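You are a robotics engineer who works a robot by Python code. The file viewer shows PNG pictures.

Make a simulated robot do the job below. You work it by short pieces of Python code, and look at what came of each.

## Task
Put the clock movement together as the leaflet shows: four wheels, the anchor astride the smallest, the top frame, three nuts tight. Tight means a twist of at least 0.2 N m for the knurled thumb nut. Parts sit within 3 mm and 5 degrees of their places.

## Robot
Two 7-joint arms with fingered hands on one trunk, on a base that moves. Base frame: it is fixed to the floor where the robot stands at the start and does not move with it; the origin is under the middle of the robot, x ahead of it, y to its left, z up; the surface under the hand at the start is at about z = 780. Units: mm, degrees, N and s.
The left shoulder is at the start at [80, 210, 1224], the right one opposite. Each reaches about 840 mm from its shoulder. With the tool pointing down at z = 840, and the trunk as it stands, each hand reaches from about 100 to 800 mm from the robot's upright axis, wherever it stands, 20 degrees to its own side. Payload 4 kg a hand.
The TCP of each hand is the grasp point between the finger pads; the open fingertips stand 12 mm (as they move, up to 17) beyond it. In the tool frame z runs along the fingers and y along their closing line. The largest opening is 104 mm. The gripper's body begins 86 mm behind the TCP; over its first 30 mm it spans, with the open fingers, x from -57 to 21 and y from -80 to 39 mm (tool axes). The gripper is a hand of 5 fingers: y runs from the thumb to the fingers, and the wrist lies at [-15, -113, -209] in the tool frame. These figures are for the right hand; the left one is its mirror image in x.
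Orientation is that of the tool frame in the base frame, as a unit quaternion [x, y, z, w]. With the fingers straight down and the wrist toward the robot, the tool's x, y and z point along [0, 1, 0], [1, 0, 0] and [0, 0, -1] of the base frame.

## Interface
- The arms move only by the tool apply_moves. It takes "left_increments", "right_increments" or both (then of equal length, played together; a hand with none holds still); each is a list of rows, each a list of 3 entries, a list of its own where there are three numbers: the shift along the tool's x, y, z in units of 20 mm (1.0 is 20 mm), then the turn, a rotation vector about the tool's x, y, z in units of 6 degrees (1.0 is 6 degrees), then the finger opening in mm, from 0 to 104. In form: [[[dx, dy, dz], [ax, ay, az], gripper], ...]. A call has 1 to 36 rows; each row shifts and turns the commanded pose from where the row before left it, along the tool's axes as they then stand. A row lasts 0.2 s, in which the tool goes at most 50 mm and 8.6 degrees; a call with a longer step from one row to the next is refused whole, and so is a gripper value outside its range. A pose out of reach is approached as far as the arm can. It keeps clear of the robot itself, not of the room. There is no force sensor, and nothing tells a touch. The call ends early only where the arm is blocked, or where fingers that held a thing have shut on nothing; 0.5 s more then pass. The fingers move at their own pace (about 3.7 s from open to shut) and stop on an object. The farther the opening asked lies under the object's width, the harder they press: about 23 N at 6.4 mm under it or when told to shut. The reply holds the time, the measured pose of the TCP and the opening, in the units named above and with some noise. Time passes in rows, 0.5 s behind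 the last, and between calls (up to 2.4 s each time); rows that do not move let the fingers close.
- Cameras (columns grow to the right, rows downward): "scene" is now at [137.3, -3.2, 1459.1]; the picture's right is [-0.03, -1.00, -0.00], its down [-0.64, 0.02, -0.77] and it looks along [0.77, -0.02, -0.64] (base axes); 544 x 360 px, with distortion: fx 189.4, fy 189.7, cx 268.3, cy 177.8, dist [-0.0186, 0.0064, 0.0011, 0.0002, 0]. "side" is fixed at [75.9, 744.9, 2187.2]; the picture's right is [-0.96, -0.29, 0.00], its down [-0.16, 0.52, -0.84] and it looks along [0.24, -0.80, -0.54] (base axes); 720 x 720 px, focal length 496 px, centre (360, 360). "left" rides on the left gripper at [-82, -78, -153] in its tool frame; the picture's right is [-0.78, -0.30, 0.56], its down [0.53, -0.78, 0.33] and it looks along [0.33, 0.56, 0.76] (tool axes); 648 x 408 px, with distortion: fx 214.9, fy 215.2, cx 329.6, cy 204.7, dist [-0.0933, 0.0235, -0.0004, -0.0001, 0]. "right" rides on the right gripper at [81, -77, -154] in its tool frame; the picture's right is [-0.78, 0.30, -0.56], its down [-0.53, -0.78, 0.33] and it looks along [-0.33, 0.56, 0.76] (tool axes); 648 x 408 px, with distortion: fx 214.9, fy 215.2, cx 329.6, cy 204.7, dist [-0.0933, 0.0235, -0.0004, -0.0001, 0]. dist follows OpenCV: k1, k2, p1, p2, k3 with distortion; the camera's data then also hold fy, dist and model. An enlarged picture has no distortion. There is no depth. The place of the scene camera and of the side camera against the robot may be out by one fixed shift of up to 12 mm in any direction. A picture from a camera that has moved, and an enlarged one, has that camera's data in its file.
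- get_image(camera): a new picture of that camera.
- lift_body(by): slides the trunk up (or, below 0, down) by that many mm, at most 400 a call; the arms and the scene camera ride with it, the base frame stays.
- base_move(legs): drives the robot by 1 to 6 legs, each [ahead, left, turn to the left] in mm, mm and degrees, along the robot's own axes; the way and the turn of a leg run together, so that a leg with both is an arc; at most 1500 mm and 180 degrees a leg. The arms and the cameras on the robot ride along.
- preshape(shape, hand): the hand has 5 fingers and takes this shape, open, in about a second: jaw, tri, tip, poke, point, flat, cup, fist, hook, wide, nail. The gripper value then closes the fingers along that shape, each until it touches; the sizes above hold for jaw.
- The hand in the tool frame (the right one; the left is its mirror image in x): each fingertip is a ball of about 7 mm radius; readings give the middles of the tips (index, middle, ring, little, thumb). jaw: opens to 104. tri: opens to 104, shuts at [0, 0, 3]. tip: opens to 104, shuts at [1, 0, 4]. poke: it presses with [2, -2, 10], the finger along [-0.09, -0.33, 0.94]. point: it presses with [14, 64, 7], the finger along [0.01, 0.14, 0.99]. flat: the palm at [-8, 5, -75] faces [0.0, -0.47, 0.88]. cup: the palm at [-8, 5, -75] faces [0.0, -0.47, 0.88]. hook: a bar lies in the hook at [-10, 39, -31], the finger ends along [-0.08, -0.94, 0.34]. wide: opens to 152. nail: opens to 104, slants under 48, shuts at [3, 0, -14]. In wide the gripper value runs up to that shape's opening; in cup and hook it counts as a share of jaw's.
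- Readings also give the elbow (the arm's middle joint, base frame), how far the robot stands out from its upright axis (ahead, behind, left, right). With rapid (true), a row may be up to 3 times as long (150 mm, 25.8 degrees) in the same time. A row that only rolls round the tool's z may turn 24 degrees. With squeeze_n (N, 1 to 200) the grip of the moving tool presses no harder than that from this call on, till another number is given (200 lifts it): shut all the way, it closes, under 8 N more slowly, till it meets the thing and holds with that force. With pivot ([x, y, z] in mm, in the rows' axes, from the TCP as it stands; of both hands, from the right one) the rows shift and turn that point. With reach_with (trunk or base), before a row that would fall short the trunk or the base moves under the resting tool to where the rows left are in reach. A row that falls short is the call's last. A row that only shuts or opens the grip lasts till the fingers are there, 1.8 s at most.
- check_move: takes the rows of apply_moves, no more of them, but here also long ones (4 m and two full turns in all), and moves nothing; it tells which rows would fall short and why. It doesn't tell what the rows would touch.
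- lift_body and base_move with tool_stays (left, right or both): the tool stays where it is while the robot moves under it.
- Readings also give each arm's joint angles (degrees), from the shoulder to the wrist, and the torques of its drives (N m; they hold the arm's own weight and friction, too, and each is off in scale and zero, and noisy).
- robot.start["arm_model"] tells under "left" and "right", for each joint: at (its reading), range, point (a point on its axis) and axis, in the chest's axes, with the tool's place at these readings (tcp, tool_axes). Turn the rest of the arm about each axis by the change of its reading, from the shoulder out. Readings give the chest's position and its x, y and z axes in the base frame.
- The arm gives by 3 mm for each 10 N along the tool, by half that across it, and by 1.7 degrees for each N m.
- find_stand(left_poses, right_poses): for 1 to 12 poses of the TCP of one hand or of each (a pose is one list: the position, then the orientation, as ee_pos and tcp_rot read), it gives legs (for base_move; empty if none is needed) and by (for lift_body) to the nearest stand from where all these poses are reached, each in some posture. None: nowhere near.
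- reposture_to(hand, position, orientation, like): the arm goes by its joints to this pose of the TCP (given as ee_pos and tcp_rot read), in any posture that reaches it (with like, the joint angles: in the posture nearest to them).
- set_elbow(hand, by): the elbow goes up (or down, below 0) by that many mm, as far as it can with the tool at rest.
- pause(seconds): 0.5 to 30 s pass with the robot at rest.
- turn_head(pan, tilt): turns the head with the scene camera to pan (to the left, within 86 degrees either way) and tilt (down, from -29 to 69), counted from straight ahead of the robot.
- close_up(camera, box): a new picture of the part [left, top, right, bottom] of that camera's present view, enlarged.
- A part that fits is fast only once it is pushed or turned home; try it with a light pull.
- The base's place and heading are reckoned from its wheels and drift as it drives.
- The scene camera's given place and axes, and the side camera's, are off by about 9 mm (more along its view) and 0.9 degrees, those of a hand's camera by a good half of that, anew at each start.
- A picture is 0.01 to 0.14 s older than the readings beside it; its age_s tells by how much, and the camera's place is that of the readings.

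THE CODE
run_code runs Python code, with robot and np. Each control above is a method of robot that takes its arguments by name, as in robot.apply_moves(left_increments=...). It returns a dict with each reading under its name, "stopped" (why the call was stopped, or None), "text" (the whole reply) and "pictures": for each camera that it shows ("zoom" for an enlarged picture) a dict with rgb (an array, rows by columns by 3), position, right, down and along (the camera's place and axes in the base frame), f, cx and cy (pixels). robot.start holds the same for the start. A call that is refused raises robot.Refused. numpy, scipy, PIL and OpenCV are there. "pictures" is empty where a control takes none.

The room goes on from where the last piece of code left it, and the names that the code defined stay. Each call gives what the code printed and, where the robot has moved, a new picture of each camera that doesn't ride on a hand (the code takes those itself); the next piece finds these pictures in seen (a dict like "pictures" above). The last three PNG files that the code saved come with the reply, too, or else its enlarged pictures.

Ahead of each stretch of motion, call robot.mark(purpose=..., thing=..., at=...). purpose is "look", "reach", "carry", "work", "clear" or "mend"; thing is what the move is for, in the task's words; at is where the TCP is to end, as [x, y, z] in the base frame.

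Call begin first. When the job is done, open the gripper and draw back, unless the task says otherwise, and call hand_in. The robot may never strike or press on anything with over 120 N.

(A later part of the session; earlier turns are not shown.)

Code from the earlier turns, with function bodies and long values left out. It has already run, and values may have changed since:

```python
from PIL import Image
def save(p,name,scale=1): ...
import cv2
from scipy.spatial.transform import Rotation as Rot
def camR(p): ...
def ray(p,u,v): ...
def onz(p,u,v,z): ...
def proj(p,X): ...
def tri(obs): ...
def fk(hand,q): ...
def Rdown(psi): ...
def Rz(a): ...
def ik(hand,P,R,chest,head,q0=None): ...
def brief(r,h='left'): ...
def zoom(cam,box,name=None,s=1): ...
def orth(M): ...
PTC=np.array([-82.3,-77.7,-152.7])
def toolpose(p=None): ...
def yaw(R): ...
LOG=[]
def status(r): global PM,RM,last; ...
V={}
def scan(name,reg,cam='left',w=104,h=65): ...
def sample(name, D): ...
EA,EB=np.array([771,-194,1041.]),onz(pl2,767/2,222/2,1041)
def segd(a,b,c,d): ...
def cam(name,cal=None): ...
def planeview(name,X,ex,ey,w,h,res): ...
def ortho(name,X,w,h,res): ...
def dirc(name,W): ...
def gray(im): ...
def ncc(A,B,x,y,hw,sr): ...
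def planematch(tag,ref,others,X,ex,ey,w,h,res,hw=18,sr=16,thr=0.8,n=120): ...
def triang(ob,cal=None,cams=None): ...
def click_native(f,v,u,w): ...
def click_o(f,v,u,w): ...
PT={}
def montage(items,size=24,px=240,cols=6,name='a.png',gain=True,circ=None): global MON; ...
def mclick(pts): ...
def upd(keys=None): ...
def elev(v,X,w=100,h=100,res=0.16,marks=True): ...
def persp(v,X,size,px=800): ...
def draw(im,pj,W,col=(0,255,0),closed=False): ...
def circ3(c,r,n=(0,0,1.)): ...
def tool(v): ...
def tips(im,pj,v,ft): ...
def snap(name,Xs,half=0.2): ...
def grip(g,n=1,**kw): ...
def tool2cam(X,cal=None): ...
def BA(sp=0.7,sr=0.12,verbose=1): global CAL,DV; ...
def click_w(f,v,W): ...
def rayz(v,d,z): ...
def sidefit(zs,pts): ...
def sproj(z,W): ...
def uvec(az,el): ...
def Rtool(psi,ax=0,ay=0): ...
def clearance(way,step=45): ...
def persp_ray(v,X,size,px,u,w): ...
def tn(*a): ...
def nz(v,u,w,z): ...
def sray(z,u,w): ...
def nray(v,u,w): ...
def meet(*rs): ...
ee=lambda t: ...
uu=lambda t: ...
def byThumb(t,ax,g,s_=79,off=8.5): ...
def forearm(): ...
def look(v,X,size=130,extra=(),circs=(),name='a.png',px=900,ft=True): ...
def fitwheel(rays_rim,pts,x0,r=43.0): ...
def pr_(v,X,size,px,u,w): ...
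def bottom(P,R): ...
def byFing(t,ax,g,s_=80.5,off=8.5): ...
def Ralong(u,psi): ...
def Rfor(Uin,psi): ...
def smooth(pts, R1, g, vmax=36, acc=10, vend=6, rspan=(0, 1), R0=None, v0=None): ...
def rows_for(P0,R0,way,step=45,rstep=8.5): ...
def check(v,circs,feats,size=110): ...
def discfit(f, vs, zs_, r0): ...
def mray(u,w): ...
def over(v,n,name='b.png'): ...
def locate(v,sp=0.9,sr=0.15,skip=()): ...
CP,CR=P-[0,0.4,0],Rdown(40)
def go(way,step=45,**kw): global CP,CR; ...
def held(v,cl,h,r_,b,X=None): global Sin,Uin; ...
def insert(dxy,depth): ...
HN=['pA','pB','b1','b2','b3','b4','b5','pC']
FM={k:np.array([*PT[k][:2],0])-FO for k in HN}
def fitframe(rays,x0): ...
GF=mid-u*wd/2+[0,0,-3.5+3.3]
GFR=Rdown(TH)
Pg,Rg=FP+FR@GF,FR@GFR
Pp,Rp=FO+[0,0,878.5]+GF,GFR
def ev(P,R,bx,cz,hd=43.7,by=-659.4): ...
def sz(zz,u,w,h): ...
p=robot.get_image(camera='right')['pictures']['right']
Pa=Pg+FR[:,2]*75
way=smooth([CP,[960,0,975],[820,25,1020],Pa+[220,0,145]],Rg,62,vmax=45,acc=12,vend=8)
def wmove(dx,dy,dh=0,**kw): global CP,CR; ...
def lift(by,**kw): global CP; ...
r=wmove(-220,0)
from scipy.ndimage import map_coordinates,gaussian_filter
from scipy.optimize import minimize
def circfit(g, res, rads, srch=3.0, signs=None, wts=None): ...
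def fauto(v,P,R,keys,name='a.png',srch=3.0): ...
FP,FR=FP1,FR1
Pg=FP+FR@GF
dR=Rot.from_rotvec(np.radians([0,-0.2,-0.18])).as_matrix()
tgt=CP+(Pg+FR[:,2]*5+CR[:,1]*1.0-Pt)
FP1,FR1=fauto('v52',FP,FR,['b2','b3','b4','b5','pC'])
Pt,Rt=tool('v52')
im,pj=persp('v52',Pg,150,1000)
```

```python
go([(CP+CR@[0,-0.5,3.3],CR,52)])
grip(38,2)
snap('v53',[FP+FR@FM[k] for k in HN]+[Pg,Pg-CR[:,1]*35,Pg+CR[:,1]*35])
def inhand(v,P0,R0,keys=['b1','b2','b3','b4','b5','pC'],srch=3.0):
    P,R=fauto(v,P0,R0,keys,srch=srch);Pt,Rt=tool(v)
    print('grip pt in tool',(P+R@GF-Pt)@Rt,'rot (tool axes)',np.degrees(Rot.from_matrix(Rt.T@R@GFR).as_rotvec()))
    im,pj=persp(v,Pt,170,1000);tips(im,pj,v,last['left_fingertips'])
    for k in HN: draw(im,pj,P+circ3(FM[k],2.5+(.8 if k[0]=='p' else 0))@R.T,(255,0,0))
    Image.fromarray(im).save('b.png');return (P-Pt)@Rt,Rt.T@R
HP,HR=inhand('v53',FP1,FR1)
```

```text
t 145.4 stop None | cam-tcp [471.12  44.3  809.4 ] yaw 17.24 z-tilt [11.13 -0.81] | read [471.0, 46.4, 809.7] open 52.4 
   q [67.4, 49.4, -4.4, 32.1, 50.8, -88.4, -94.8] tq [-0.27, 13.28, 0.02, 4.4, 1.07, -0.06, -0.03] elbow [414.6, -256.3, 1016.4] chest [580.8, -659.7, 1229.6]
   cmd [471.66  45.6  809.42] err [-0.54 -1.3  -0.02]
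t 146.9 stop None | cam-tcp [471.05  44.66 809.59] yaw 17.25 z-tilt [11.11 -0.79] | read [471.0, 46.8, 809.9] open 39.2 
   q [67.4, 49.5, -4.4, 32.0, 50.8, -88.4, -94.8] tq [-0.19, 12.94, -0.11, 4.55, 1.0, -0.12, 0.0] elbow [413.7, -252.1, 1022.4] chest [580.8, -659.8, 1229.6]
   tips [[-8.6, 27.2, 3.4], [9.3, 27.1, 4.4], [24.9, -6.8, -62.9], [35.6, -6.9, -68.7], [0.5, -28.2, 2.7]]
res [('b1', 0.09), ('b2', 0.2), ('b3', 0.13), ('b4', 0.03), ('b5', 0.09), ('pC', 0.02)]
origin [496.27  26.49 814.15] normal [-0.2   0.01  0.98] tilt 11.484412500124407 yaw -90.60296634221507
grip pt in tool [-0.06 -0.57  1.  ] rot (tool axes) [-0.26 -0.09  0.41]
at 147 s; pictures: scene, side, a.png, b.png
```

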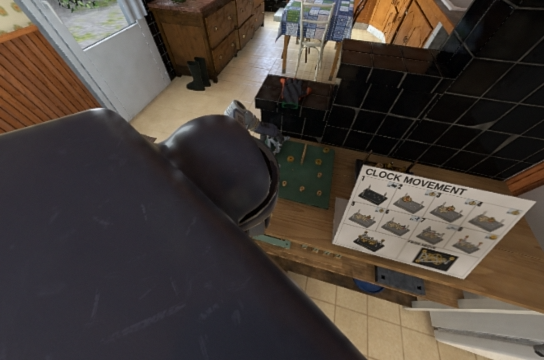

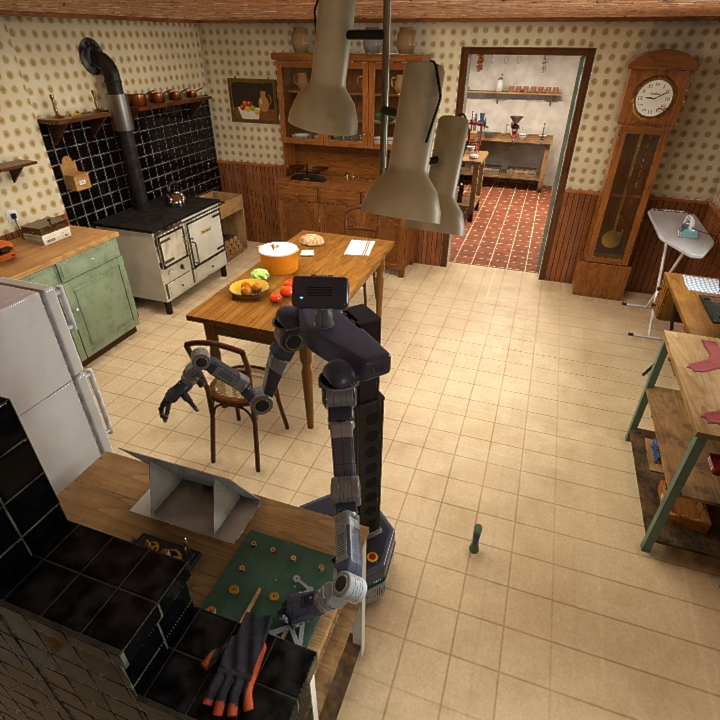

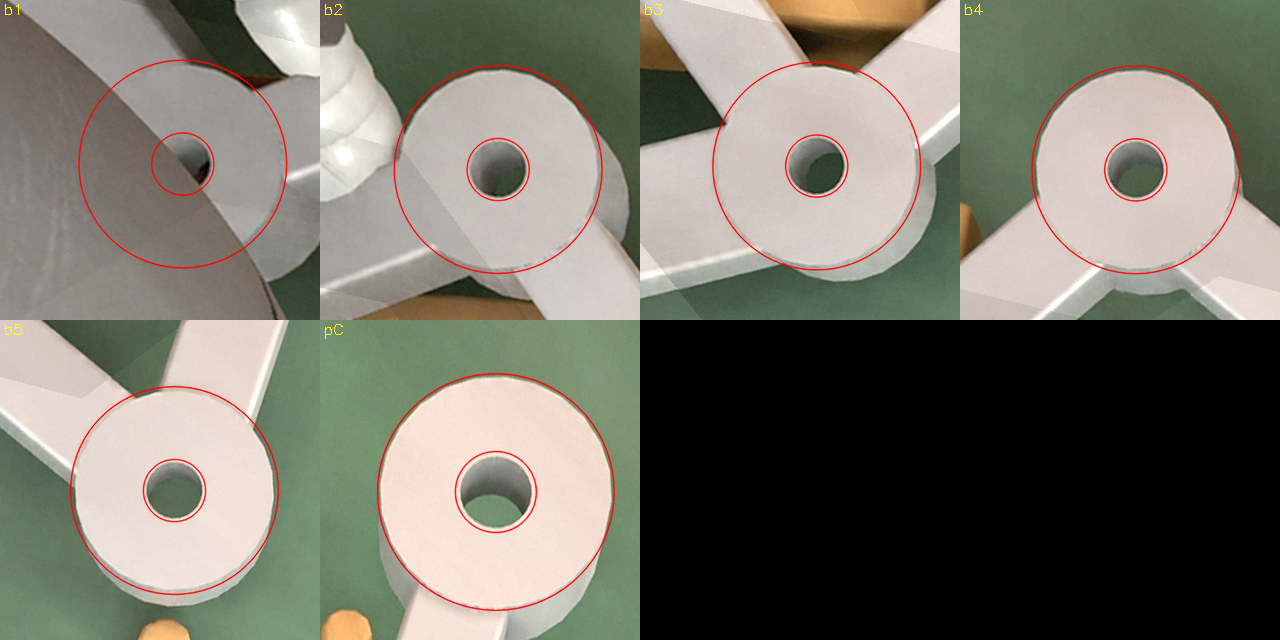

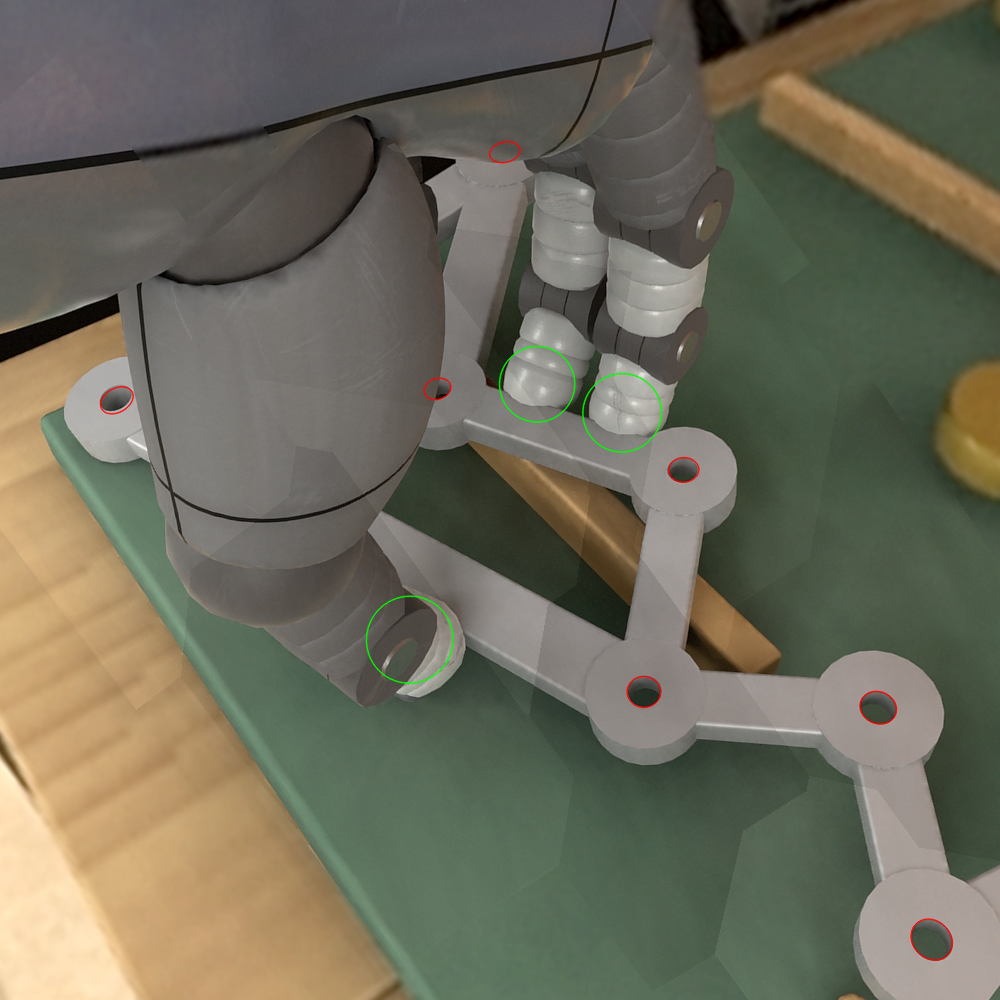

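```python
print([round(l[6],1) for l in LOG])
grip(34,1)
robot.mark(purpose='carry',thing='top frame',at=Pp.tolist())
go(smooth([CP,CP+[-2,-2,22]],CR,34,vmax=8,acc=2,vend=2))
def fsnap(v,extra=()):
    snap(v,[PM+RM@(HP+HR@FM[k]) for k in HN]+[PM,PM-RM[:,1]*35,PM+RM[:,1]*35]+list(extra));Pt,Rt=tool(v);return Pt+Rt@HP,Rt@HR
HP,HR=inhand('v54',*fsnap('v54'),keys=['pA','b1','b2','b3','b4','b5','pC'])
```

```text
[102.3, 59.4, 59.4, 48.0, 43.5, 16.1, 15.8, 0.1, 36.1, 25.7, 8.4, 11.9, 0.4, 0.8, 13.8, 13.0, 45.1, 20.2, 18.8, 18.9, 19.1, 34.7, 29.9, 7.9, 5.7, 5.6, 3.1, 5.7, 3.1, 4.7, 4.9, 19.1, 27.3, 2.0, 0.1, 0.1, 25.1, 6.7, 6.9, 5.5, 6.5, 17.7, 23.7, 5.9, 4.8, 4.8, 4.8, 19.4, 27.5, 7.6, 20.4, 8.2, 6.0, 6.0, 6.4, 18.6, 59.4, 59.4, 59.4, 53.2, 52.4, 39.2]
t 147.8 stop None | cam-tcp [471.07  44.79 809.43] yaw 17.24 z-tilt [11.12 -0.78] | read [470.9, 46.9, 809.7] open 37.6 
   q [67.4, 49.6, -4.4, 31.9, 50.8, -88.4, -94.8] tq [-0.19, 12.94, -0.16, 4.28, 0.9, -0.21, 0.03] elbow [413.7, -252.1, 1022.4] chest [580.9, -659.7, 1229.6]
   tips [[-8.9, 27.3, 4.5], [7.8, 26.4, 4.4], [24.8, -4.2, -64.3], [37.0, -5.4, -70.9], [0.5, -28.2, 2.7]]
t 149.3 stop None | cam-tcp [468.67  44.72 831.21] yaw 17.26 z-tilt [11.5  -0.88] | read [469.8, 45.1, 830.7] open 37.2 
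   q [67.9, 49.0, -4.1, 36.9, 50.8, -91.7, -91.7] tq [-0.14, 15.23, 0.22, 4.92, 1.64, -0.09, 0.0] elbow [413.9, -259.4, 1015.1] chest [580.2, -659.7, 1229.2]
   cmd [469.66  43.6  831.42] err [-0.99  1.12 -0.21]
res [('pA', 1.27), ('b1', 1.09), ('b2', 0.41), ('b3', 1.04), ('b4', 0.22), ('b5', 0.43), ('pC', 1.3)]
origin [493.45  26.16 836.55] normal [-0.13  0.06  0.99] tilt 8.309261932584361 yaw -91.57223079744638
grip pt in tool [-0.18 -0.71 -0.77] rot (tool axes) [ 4.64 -1.41  0.9 ]
at 149 s; pictures: scene, side, a.png, b.png
```

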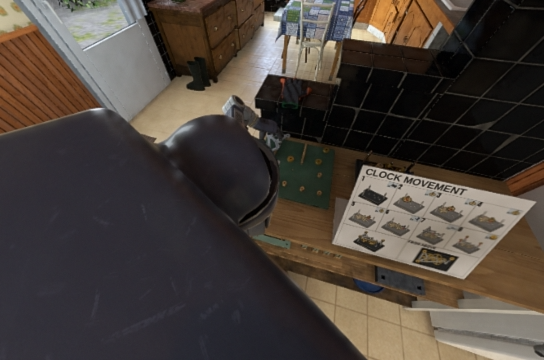

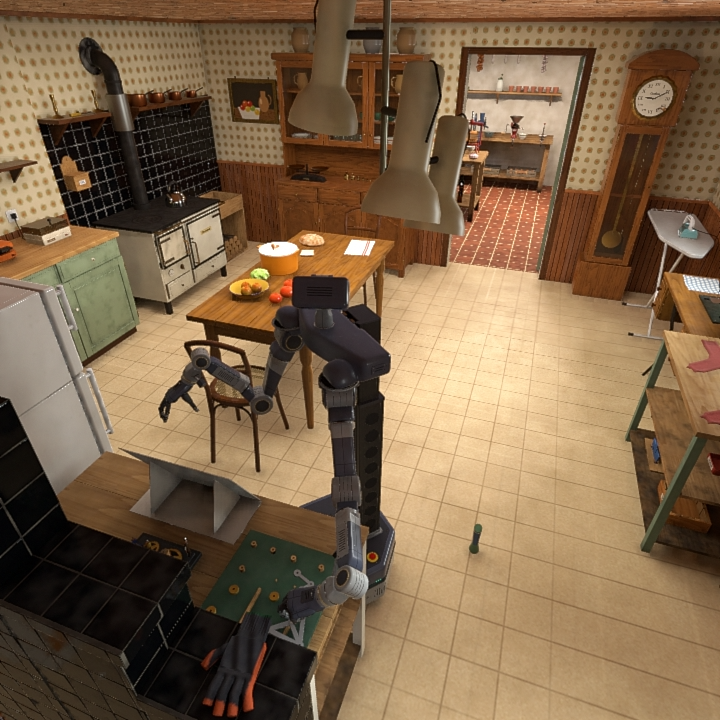

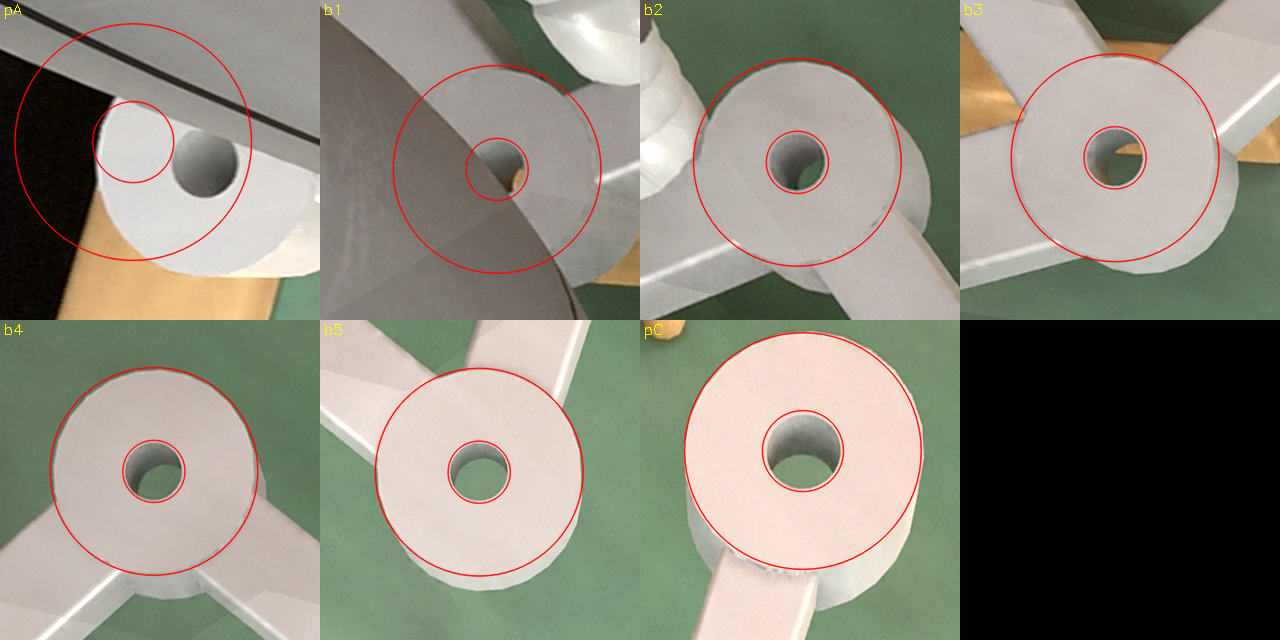

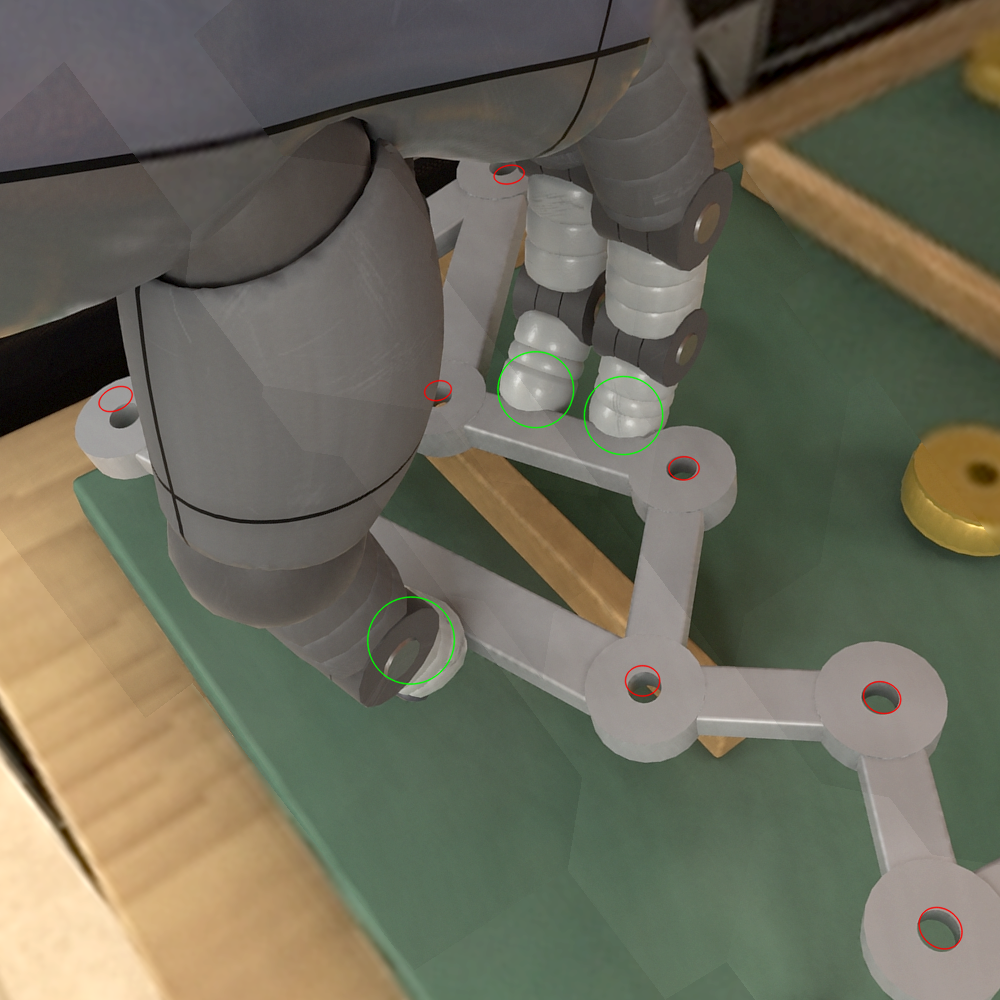

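```python
Pt,Rt=tool('v54')
P_,R_=fauto('v54',Pt+Rt@HP,Rt@HR,['b2','b3','b4','b5','pC'])
HP,HR=inhand('v54',P_,R_,keys=['pA','b1','b2','b3','b4','b5','pC'],srch=1.5)
HP,HR=inhand('v55',*fsnap('v55'),keys=['pA','b1','b2','b3','b4','b5','pC'],srch=1.5)
```

```text
res [('b2', 0.08), ('b3', 0.14), ('b4', 0.06), ('b5', 0.08), ('pC', 0.02)]
origin [493.4   26.53 836.3 ] normal [-0.2   0.06  0.98] tilt 12.355183181114306 yaw -91.13810180018817
res [('pA', 0.14), ('b1', 0.19), ('b2', 0.21), ('b3', 0.13), ('b4', 0.09), ('b5', 0.14), ('pC', 0.17)]
origin [493.6   26.49 836.2 ] normal [-0.2   0.06  0.98] tilt 12.166602696524745 yaw -91.31083109309574
grip pt in tool [-0.05 -0.73  1.48] rot (tool axes) [ 0.77 -2.68  0.53]
res [('pA', 0.11), ('b1', 0.15), ('b2', 0.23), ('b3', 0.13), ('b4', 0.09), ('b5', 0.1), ('pC', 0.18)]
origin [493.59  26.48 836.24] normal [-0.2   0.06  0.98] tilt 12.231963744073077 yaw -91.28049374891896
grip pt in tool [-0.07 -0.75  1.46] rot (tool axes) [ 0.66 -2.63  0.51]
at 149 s; pictures: a.png, b.png
```

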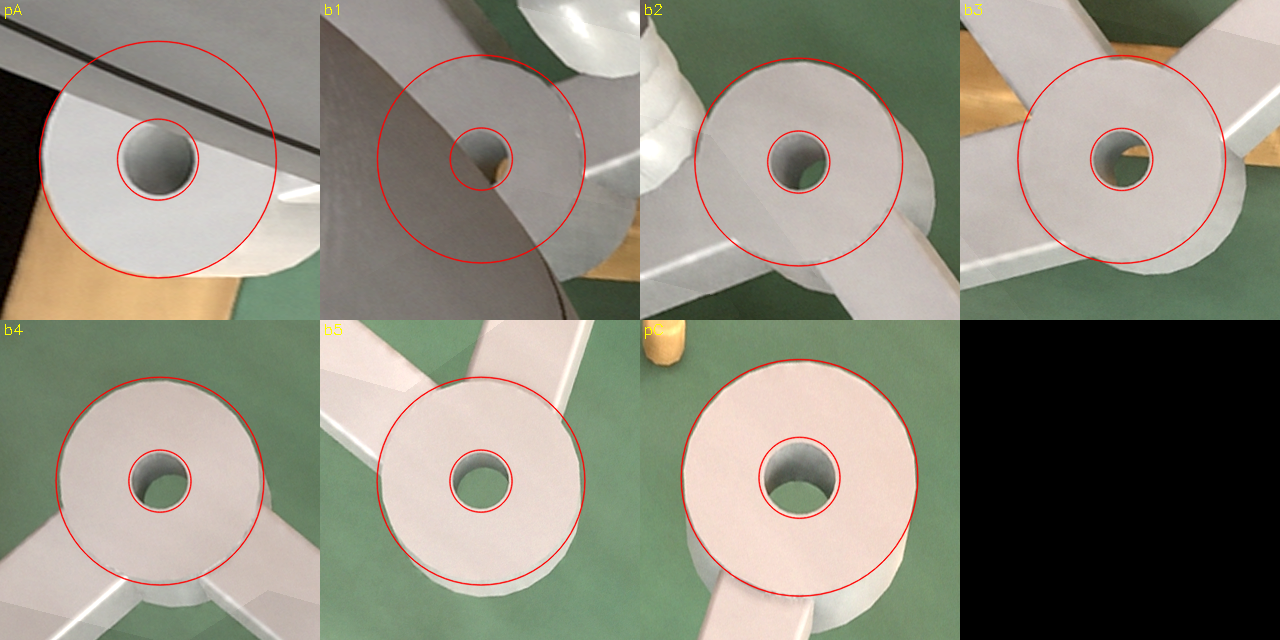

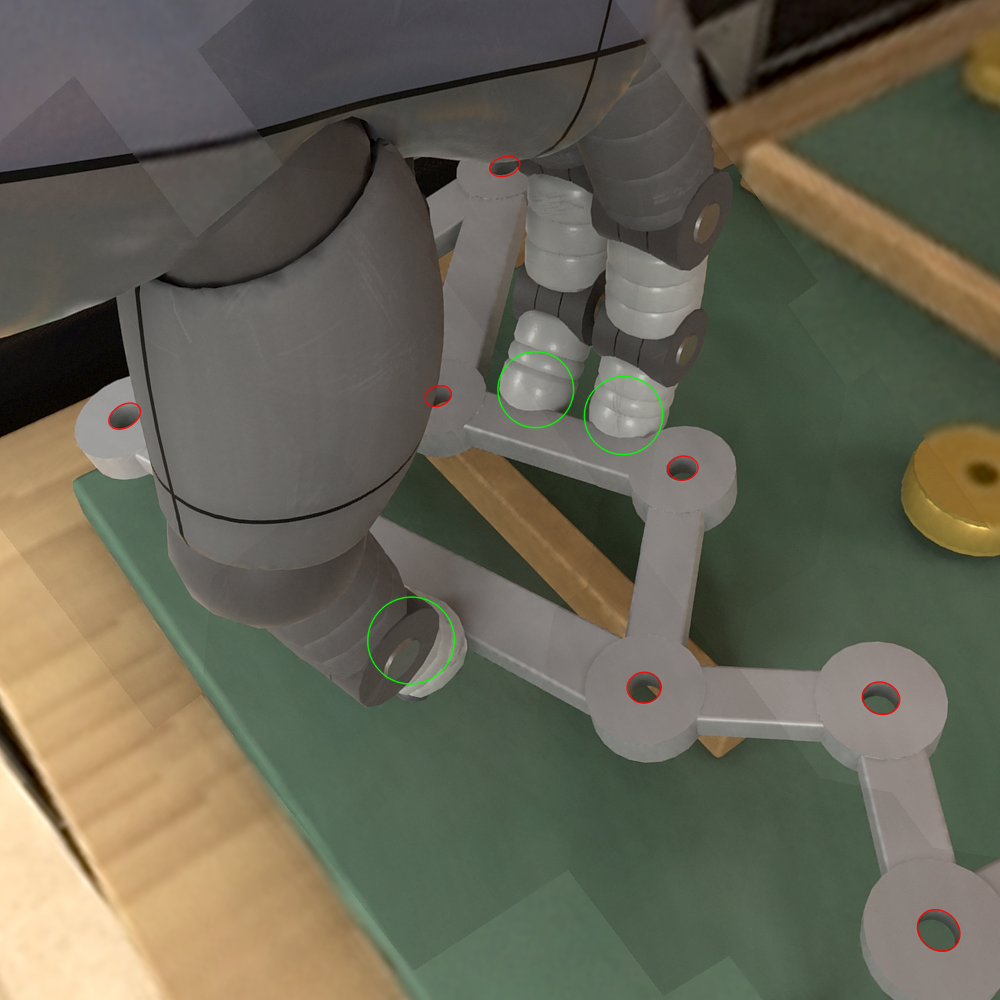

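```python
Rlev=HR.T   # tool orientation that makes the frame level and aligned
way=smooth([CP,[474,15,855],[485,-19,870]],Rlev,34,vmax=14,acc=2.5,vend=2);print(len(way))
# keep the turn gentle: at most 6 degrees a row, eased
def eased(P1,R1,g,n,via=None):
    rv=Rot.from_matrix(CR.T@R1).as_rotvec();P1=np.array(P1,float);via=(CP+P1)/2 if via is None else np.array(via,float);out=[]
    for k in range(1,n+1):
        t=k/n;s=t*t*(3-2*t);out.append(((1-s)**2*CP+2*s*(1-s)*via+s*s*P1,CR@Rot.from_rotvec(rv*s).as_matrix(),g))
    return out
way=eased([485,-19,870],Rlev,34,18,via=[472,15,865]);print(clearance(way))
print([round(min((P+R@(HP+HR@(FM[k]-[0,0,8])))[2] for k in HN)) for P,R,g in way],[round(max((P+R@(HP+HR@FM[k]))[1] for k in HN)) for P,R,g in way])
go(way)
HP,HR=inhand('v56',*fsnap('v56',[[553,0,800],[672,10,800],[705,85,800]]),keys=['b2','b3','b4','b5','pC'])
```

```text
14
18 rows; min forearm 260 min cam 218 max ik err 0 min elbow angle 38
[(357, 409, 0, 38), (356, 402, 0, 42), (356, 392, 0, 47), (356, 379, 0, 53), (356, 363, 0, 60), (356, 346, 0, 66), (353, 327, 0, 73), (349, 307, 0, 79), (342, 289, 0, 84), (333, 271, 0, 89), (322, 256, 0, 93), (310, 243, 0, 95), (297, 233, 0, 97), (286, 227, 0, 98), (275, 222, 0, 99), (267, 220, 0, 99), (262, 218, 0, 99), (260, 218, 0, 99)]
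[812, 813, 816, 819, 823, 827, 831, 836, 840, 844, 848, 851, 854, 857, 858, 860, 860, 861] [116, 113, 112, 113, 113, 113, 111, 108, 103, 96, 88, 79, 70, 61, 52, 46, 42, 40]
t 153.2 stop None | cam-tcp [483.37 -18.76 871.38] yaw 107.55 z-tilt [-3.14 -0.15] | read [484.1, -17.4, 871.5] open 37.4 
   q [47.1, 15.8, -5.3, 99.4, -14.4, -80.6, 19.5] tq [-0.24, 9.31, -0.74, 5.3, -0.55, 0.97, 0.04] elbow [490.9, -393.2, 934.0] chest [581.2, -661.1, 1230.9]
   cmd [485. -19. 870.] err [-1.63  0.24  1.38]
res [('b2', 0.1), ('b3', 0.18), ('b4', 0.06), ('b5', 0.05), ('pC', 0.04)]
origin [501.23   6.54 870.31] normal [-0.   -0.01  1.  ] tilt 0.5420335960559578 yaw 0.36081927274577597
grip pt in tool [-0.03 -1.17  1.51] rot (tool axes) [ 0.29 -3.22  0.2 ]
at 153 s; pictures: scene, side, a.png, b.png
```

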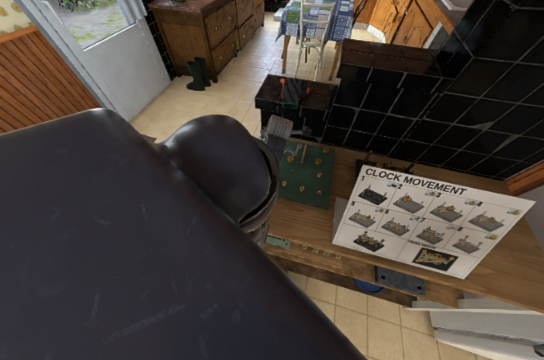

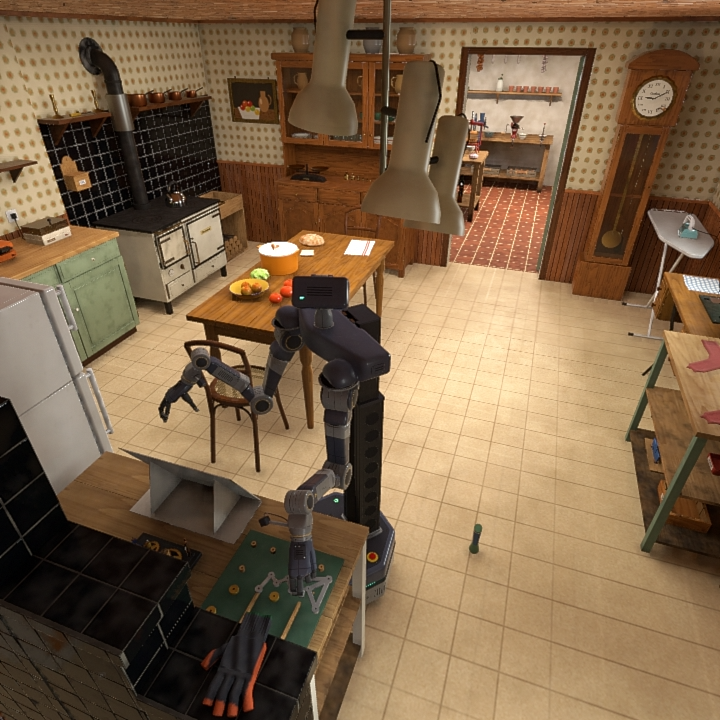

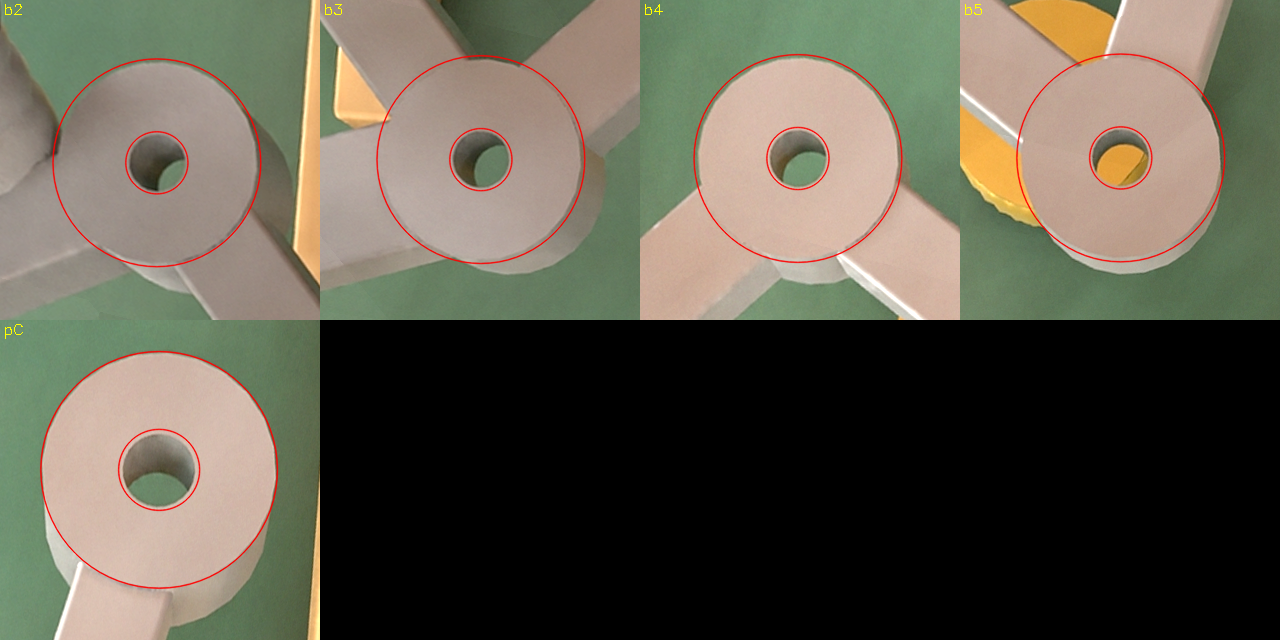

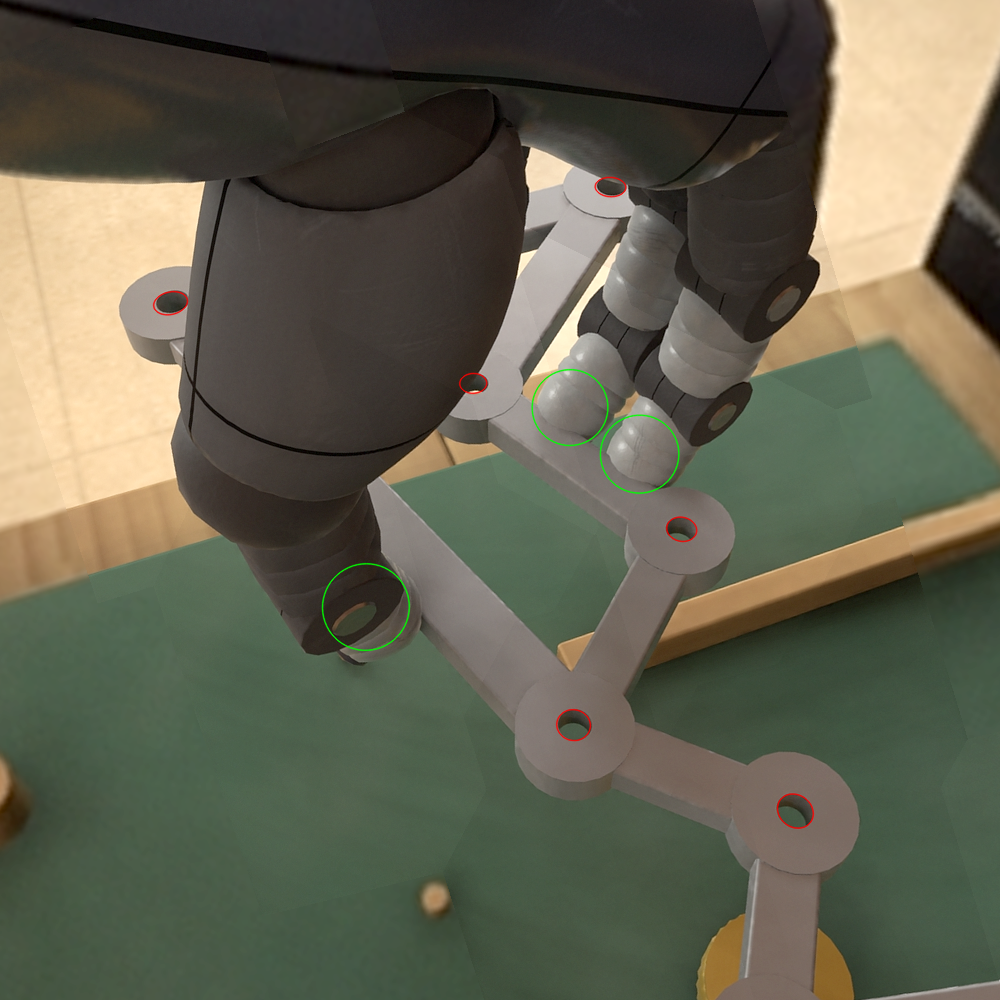

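```python
for bx in (740,800,860):
  for cz in (1400,1455):
    print('bx',bx,'cz',cz,'frame',ev(Pp,HR.T,bx,cz),'picks',[ev(np.array(n+[796.]),Rdown(110),bx,cz)[1:] for n in ([553,0],[672,10],[708,86])])
    for k in ('pA','pB','pC'):
        P=np.r_[PT[k][:2],886];print('   ',k,[(ps,)+ev(P,Rdown(ps),bx,cz) for ps in (-30,0,30,60,90,120,150,180,210)])
print([(ps,int(segd(PT['pA']+Rdown(ps)@PTC,PT['pA']+Rdown(ps)@PTC,EA,EB))) for ps in range(-30,120,10)])
```

```text
bx 740 cz 1400 frame (65, 0, 37) picks [(0, 49), (0, 48), (0, 16)]
    pA [(-30, 114, 0, 26), (0, 86, 0, 50), (30, 67, 0, 65), (60, 55, 0, 72), (90, 55, 0, 70), (120, 57, 0, 60), (150, 70, 0, 41), (180, 110, 0, 10), (210, 143, 19, 2)]
    pB [(-30, 182, 38, 2), (0, 163, 4, 2), (30, 101, 0, 36), (60, 73, 0, 48), (90, 71, 0, 47), (120, 87, 0, 32), (150, 133, 9, 2), (180, 157, 42, 2), (210, 180, 67, 2)]
    pC [(-30, 174, 70, 2), (0, 155, 37, 2), (30, 134, 8, 2), (60, 115, 0, 7), (90, 110, 12, 2), (120, 114, 42, 2), (150, 130, 76, 2), (180, 153, 105, 2), (210, 175, 125, 2)]
bx 740 cz 1455 frame (82, 0, 15) picks [(0, 29), (0, 27), (26, 2)]
    pA [(-30, 159, 4, 2), (0, 110, 0, 35), (30, 81, 0, 53), (60, 64, 0, 60), (90, 60, 0, 58), (120, 65, 0, 46), (150, 87, 0, 23), (180, 125, 16, 2), (210, 155, 38, 2)]
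    pB [(-30, 197, 57, 2), (0, 173, 25, 2), (30, 139, 0, 14), (60, 101, 0, 33), (90, 97, 0, 31), (120, 121, 0, 8), (150, 143, 30, 2), (180, 167, 61, 2), (210, 191, 85, 2)]
    pC [(-30, 183, 91, 2), (0, 163, 60, 2), (30, 138, 34, 2), (60, 123, 24, 2), (90, 113, 37, 2), (120, 118, 65, 2), (150, 135, 96, 2), (180, 159, 123, 2), (210, 183, 142, 2)]
bx 800 cz 1400 frame (57, 0, 51) picks [(0, 44), (0, 48), (0, 20)]
    pA [(-30, 99, 0, 33), (0, 74, 0, 54), (30, 60, 0, 69), (60, 55, 0, 77), (90, 54, 0, 77), (120, 55, 0, 69), (150, 62, 0, 54), (180, 86, 0, 33), (210, 141, 1, 2)]
    pB [(-30, 181, 31, 2), (0, 151, 0, 6), (30, 88, 0, 41), (60, 67, 0, 54), (90, 65, 0, 55), (120, 74, 0, 45), (150, 111, 0, 20), (180, 156, 23, 2), (210, 180, 50, 2)]
    pC [(-30, 178, 53, 2), (0, 155, 19, 2), (30, 112, 0, 20), (60, 88, 0, 32), (90, 93, 0, 23), (120, 116, 14, 2), (150, 133, 48, 2), (180, 156, 79, 2), (210, 179, 101, 2)]
bx 800 cz 1455 frame (73, 0, 36) picks [(0, 22), (0, 28), (21, 2)]
    pA [(-30, 149, 0, 8), (0, 101, 0, 39), (30, 76, 0, 56), (60, 63, 0, 65), (90, 59, 0, 65), (120, 63, 0, 57), (150, 79, 0, 40), (180, 119, 0, 10), (210, 154, 20, 2)]
    pB [(-30, 198, 50, 2), (0, 173, 19, 2), (30, 126, 0, 22), (60, 95, 0, 40), (90, 89, 0, 41), (120, 103, 0, 29), (150, 143, 11, 2), (180, 169, 43, 2), (210, 194, 68, 2)]
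    pC [(-30, 189, 73, 2), (0, 169, 41, 2), (30, 145, 12, 2), (60, 124, 0, 7), (90, 117, 9, 2), (120, 122, 36, 2), (150, 139, 69, 2), (180, 163, 97, 2), (210, 188, 118, 2)]
bx 860 cz 1400 frame (53, 0, 61) picks [(0, 36), (0, 46), (0, 20)]
    pA [(-30, 94, 0, 35), (0, 68, 0, 54), (30, 57, 0, 70), (60, 54, 0, 79), (90, 54, 0, 81), (120, 55, 0, 76), (150, 58, 0, 63), (180, 74, 0, 46), (210, 107, 0, 25)]
    pB [(-30, 181, 28, 2), (0, 143, 0, 10), (30, 83, 0, 42), (60, 65, 0, 57), (90, 62, 0, 60), (120, 67, 0, 53), (150, 91, 0, 35), (180, 153, 7, 2), (210, 179, 36, 2)]
    pC [(-30, 180, 39, 2), (0, 156, 4, 2), (30, 93, 0, 34), (60, 75, 0, 45), (90, 77, 0, 41), (120, 100, 0, 20), (150, 134, 23, 2), (180, 158, 55, 2), (210, 181, 78, 2)]
bx 860 cz 1455 frame (68, 0, 47) picks [(0, 5), (0, 25), (22, 2)]
    pA [(-30, 143, 0, 13), (0, 96, 0, 40), (30, 73, 0, 57), (60, 63, 0, 68), (90, 59, 0, 70), (120, 62, 0, 64), (150, 74, 0, 50), (180, 102, 0, 30), (210, 153, 5, 2)]
    pB [(-30, 201, 47, 2), (0, 173, 17, 2), (30, 122, 0, 25), (60, 92, 0, 43), (90, 85, 0, 47), (120, 94, 0, 39), (150, 133, 0, 13), (180, 170, 27, 2), (210, 195, 55, 2)]
    pC [(-30, 194, 58, 2), (0, 171, 26, 2), (30, 138, 0, 11), (60, 105, 0, 28), (90, 104, 0, 23), (120, 124, 11, 2), (150, 142, 44, 2), (180, 167, 74, 2), (210, 191, 96, 2)]
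[(-30, 106), (-20, 88), (-10, 71), (0, 58), (10, 47), (20, 38), (30, 34), (40, 32), (50, 34), (60, 39), (70, 48), (80, 59), (90, 74), (100, 90), (110, 108)]
at 153 s; pictures: none, as the robot has not moved
```

```python
def pz(p,u,w,h):
    K=np.array([[p['f'],0,p['cx']],[0,p['fy'],p['cy']],[0,0,1]]);x=cv2.undistortPoints(np.array([[[u,w]]],float),K,np.array(p['dist']))[0,0]
    d=camR(p)@np.r_[x,1];o=np.array(p['position']);return (o+d*(h-o[2])/d[2]).round()
print(p['position'])
print('fridge floor',pz(p,497/2,550/2,0),pz(p,483/2,500/2,0),'table corner',pz(p,549/2,458/2,781),'edge',pz(p,100/2,558/2,781),'leg foot',pz(p,436/2,524/2,0))
for h in (30,100): print('base',[pz(p,u/2,w/2,h) for u,w in((130,636),(265,668),(283,780))])
print('shelf',[pz(p,200/2,578/2,h) for h in (80,150)])
```

```text
[1240.1 -472.6 1284.7]
fridge floor [1567. -509.    0.] [1572. -363.    0.] table corner [1462. -404.  781.] edge [1085. -384.  781.] leg foot [1436. -386.    0.]
base [array([ 873., -409.,   30.]), array([1037., -563.,   30.]), array([1025., -779.,   30.])]
base [array([ 894., -413.,  100.]), array([1048., -558.,  100.]), array([1037., -762.,  100.])]
shelf [array([ 983., -349.,   80.]), array([ 998., -356.,  150.])]
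at 153 s; pictures: none, as the robot has not moved
```

```python
robot.mark(purpose='carry',thing='top frame',at=Pp.tolist())
lift(55)
r=lift(168,tool_stays='left')
HP,HR=inhand('v57',*fsnap('v57',[[553,0,800],[672,10,800],[705,85,800],[692,-61,807],[626,-146,807],[695,-151,807],[551,-135,807]]),keys=['b2','b3','b4','b5','pC'])
sag=np.degrees(np.linalg.norm(Rot.from_matrix(HR@GFR).as_rotvec()))
if sag<6 and not r['stopped'] and PM[2]>920:
    r=wmove(275,-2)
    HP,HR=inhand('v58',*fsnap('v58',[PT[k] for k in('pA','pB','pC','t1','t2','t3','t5')]+[[672,10,800],[705,85,800],[692,-61,807]]),keys=['b2','b3','b4','b5','pC'])
    print(forearm())
    im,pj=persp('v58',PT['t1']+[20,0,0],230,1100);Image.fromarray(im).save('c.png')
```

```text
t 154.5 stop None | cam-tcp [485.62 -16.53 924.48] yaw 107.37 z-tilt [-2.95 -0.3 ] | read [485.2, -17.3, 926.1] open 37.4 
   q [48.9, 15.8, -7.6, 99.1, -14.0, -80.5, 20.1] tq [-0.23, 9.17, -0.55, 5.65, -0.46, 0.97, -0.01] elbow [487.8, -392.3, 989.3] chest [580.8, -659.1, 1285.2]
chest dz 54.299999999999955 CP [485. -19. 925.]
t 157.5 stop None | cam-tcp [483.64 -19.28 925.24] yaw 107.36 z-tilt [-2.94 -0.21] | read [484.3, -16.4, 925.0] open 37.4 
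   q [48.9, 8.7, -7.5, 73.9, -19.4, -49.5, 30.0] tq [0.07, 7.54, -0.56, 6.27, -0.44, 0.89, -0.01] elbow [486.7, -429.8, 1152.3] chest [579.5, -661.1, 1452.9]
chest dz 167.70000000000005 CP [485. -19. 925.]
res [('b2', 0.08), ('b3', 0.15), ('b4', 0.1), ('b5', 0.02), ('pC', 0.05)]
origin [501.56   6.   924.13] normal [-0.   -0.01  1.  ] tilt 0.4724740031014703 yaw 0.1474499106029513
grip pt in tool [-0.01 -1.11  1.56] rot (tool axes) [ 0.34 -3.21  0.22]
t 160.1 stop None | cam-tcp [760.01 -18.89 925.42] yaw 107.13 z-tilt [-2.8  -0.49] | read [761.4, -17.2, 926.4] open 37.7 
   q [49.0, 8.8, -7.4, 74.1, -19.0, -49.8, 29.7] tq [0.31, 7.65, -0.48, 6.3, -0.42, 0.99, -0.02] elbow [759.4, -430.2, 1156.0] chest [854.1, -661.1, 1453.0]
[853.1, -668.7, 43.3]
res [('b2', 0.1), ('b3', 0.16), ('b4', 0.03), ('b5', 0.08), ('pC', 0.03)]
origin [777.85   6.83 924.49] normal [-0.02 -0.    1.  ] tilt 1.0393781133855244 yaw 0.19692462265330152
grip pt in tool [-0.08 -0.68  1.53] rot (tool axes) [ 0.48 -3.85 -0.06]
98
at 160 s; pictures: scene, side, a.png, b.png, c.png
```

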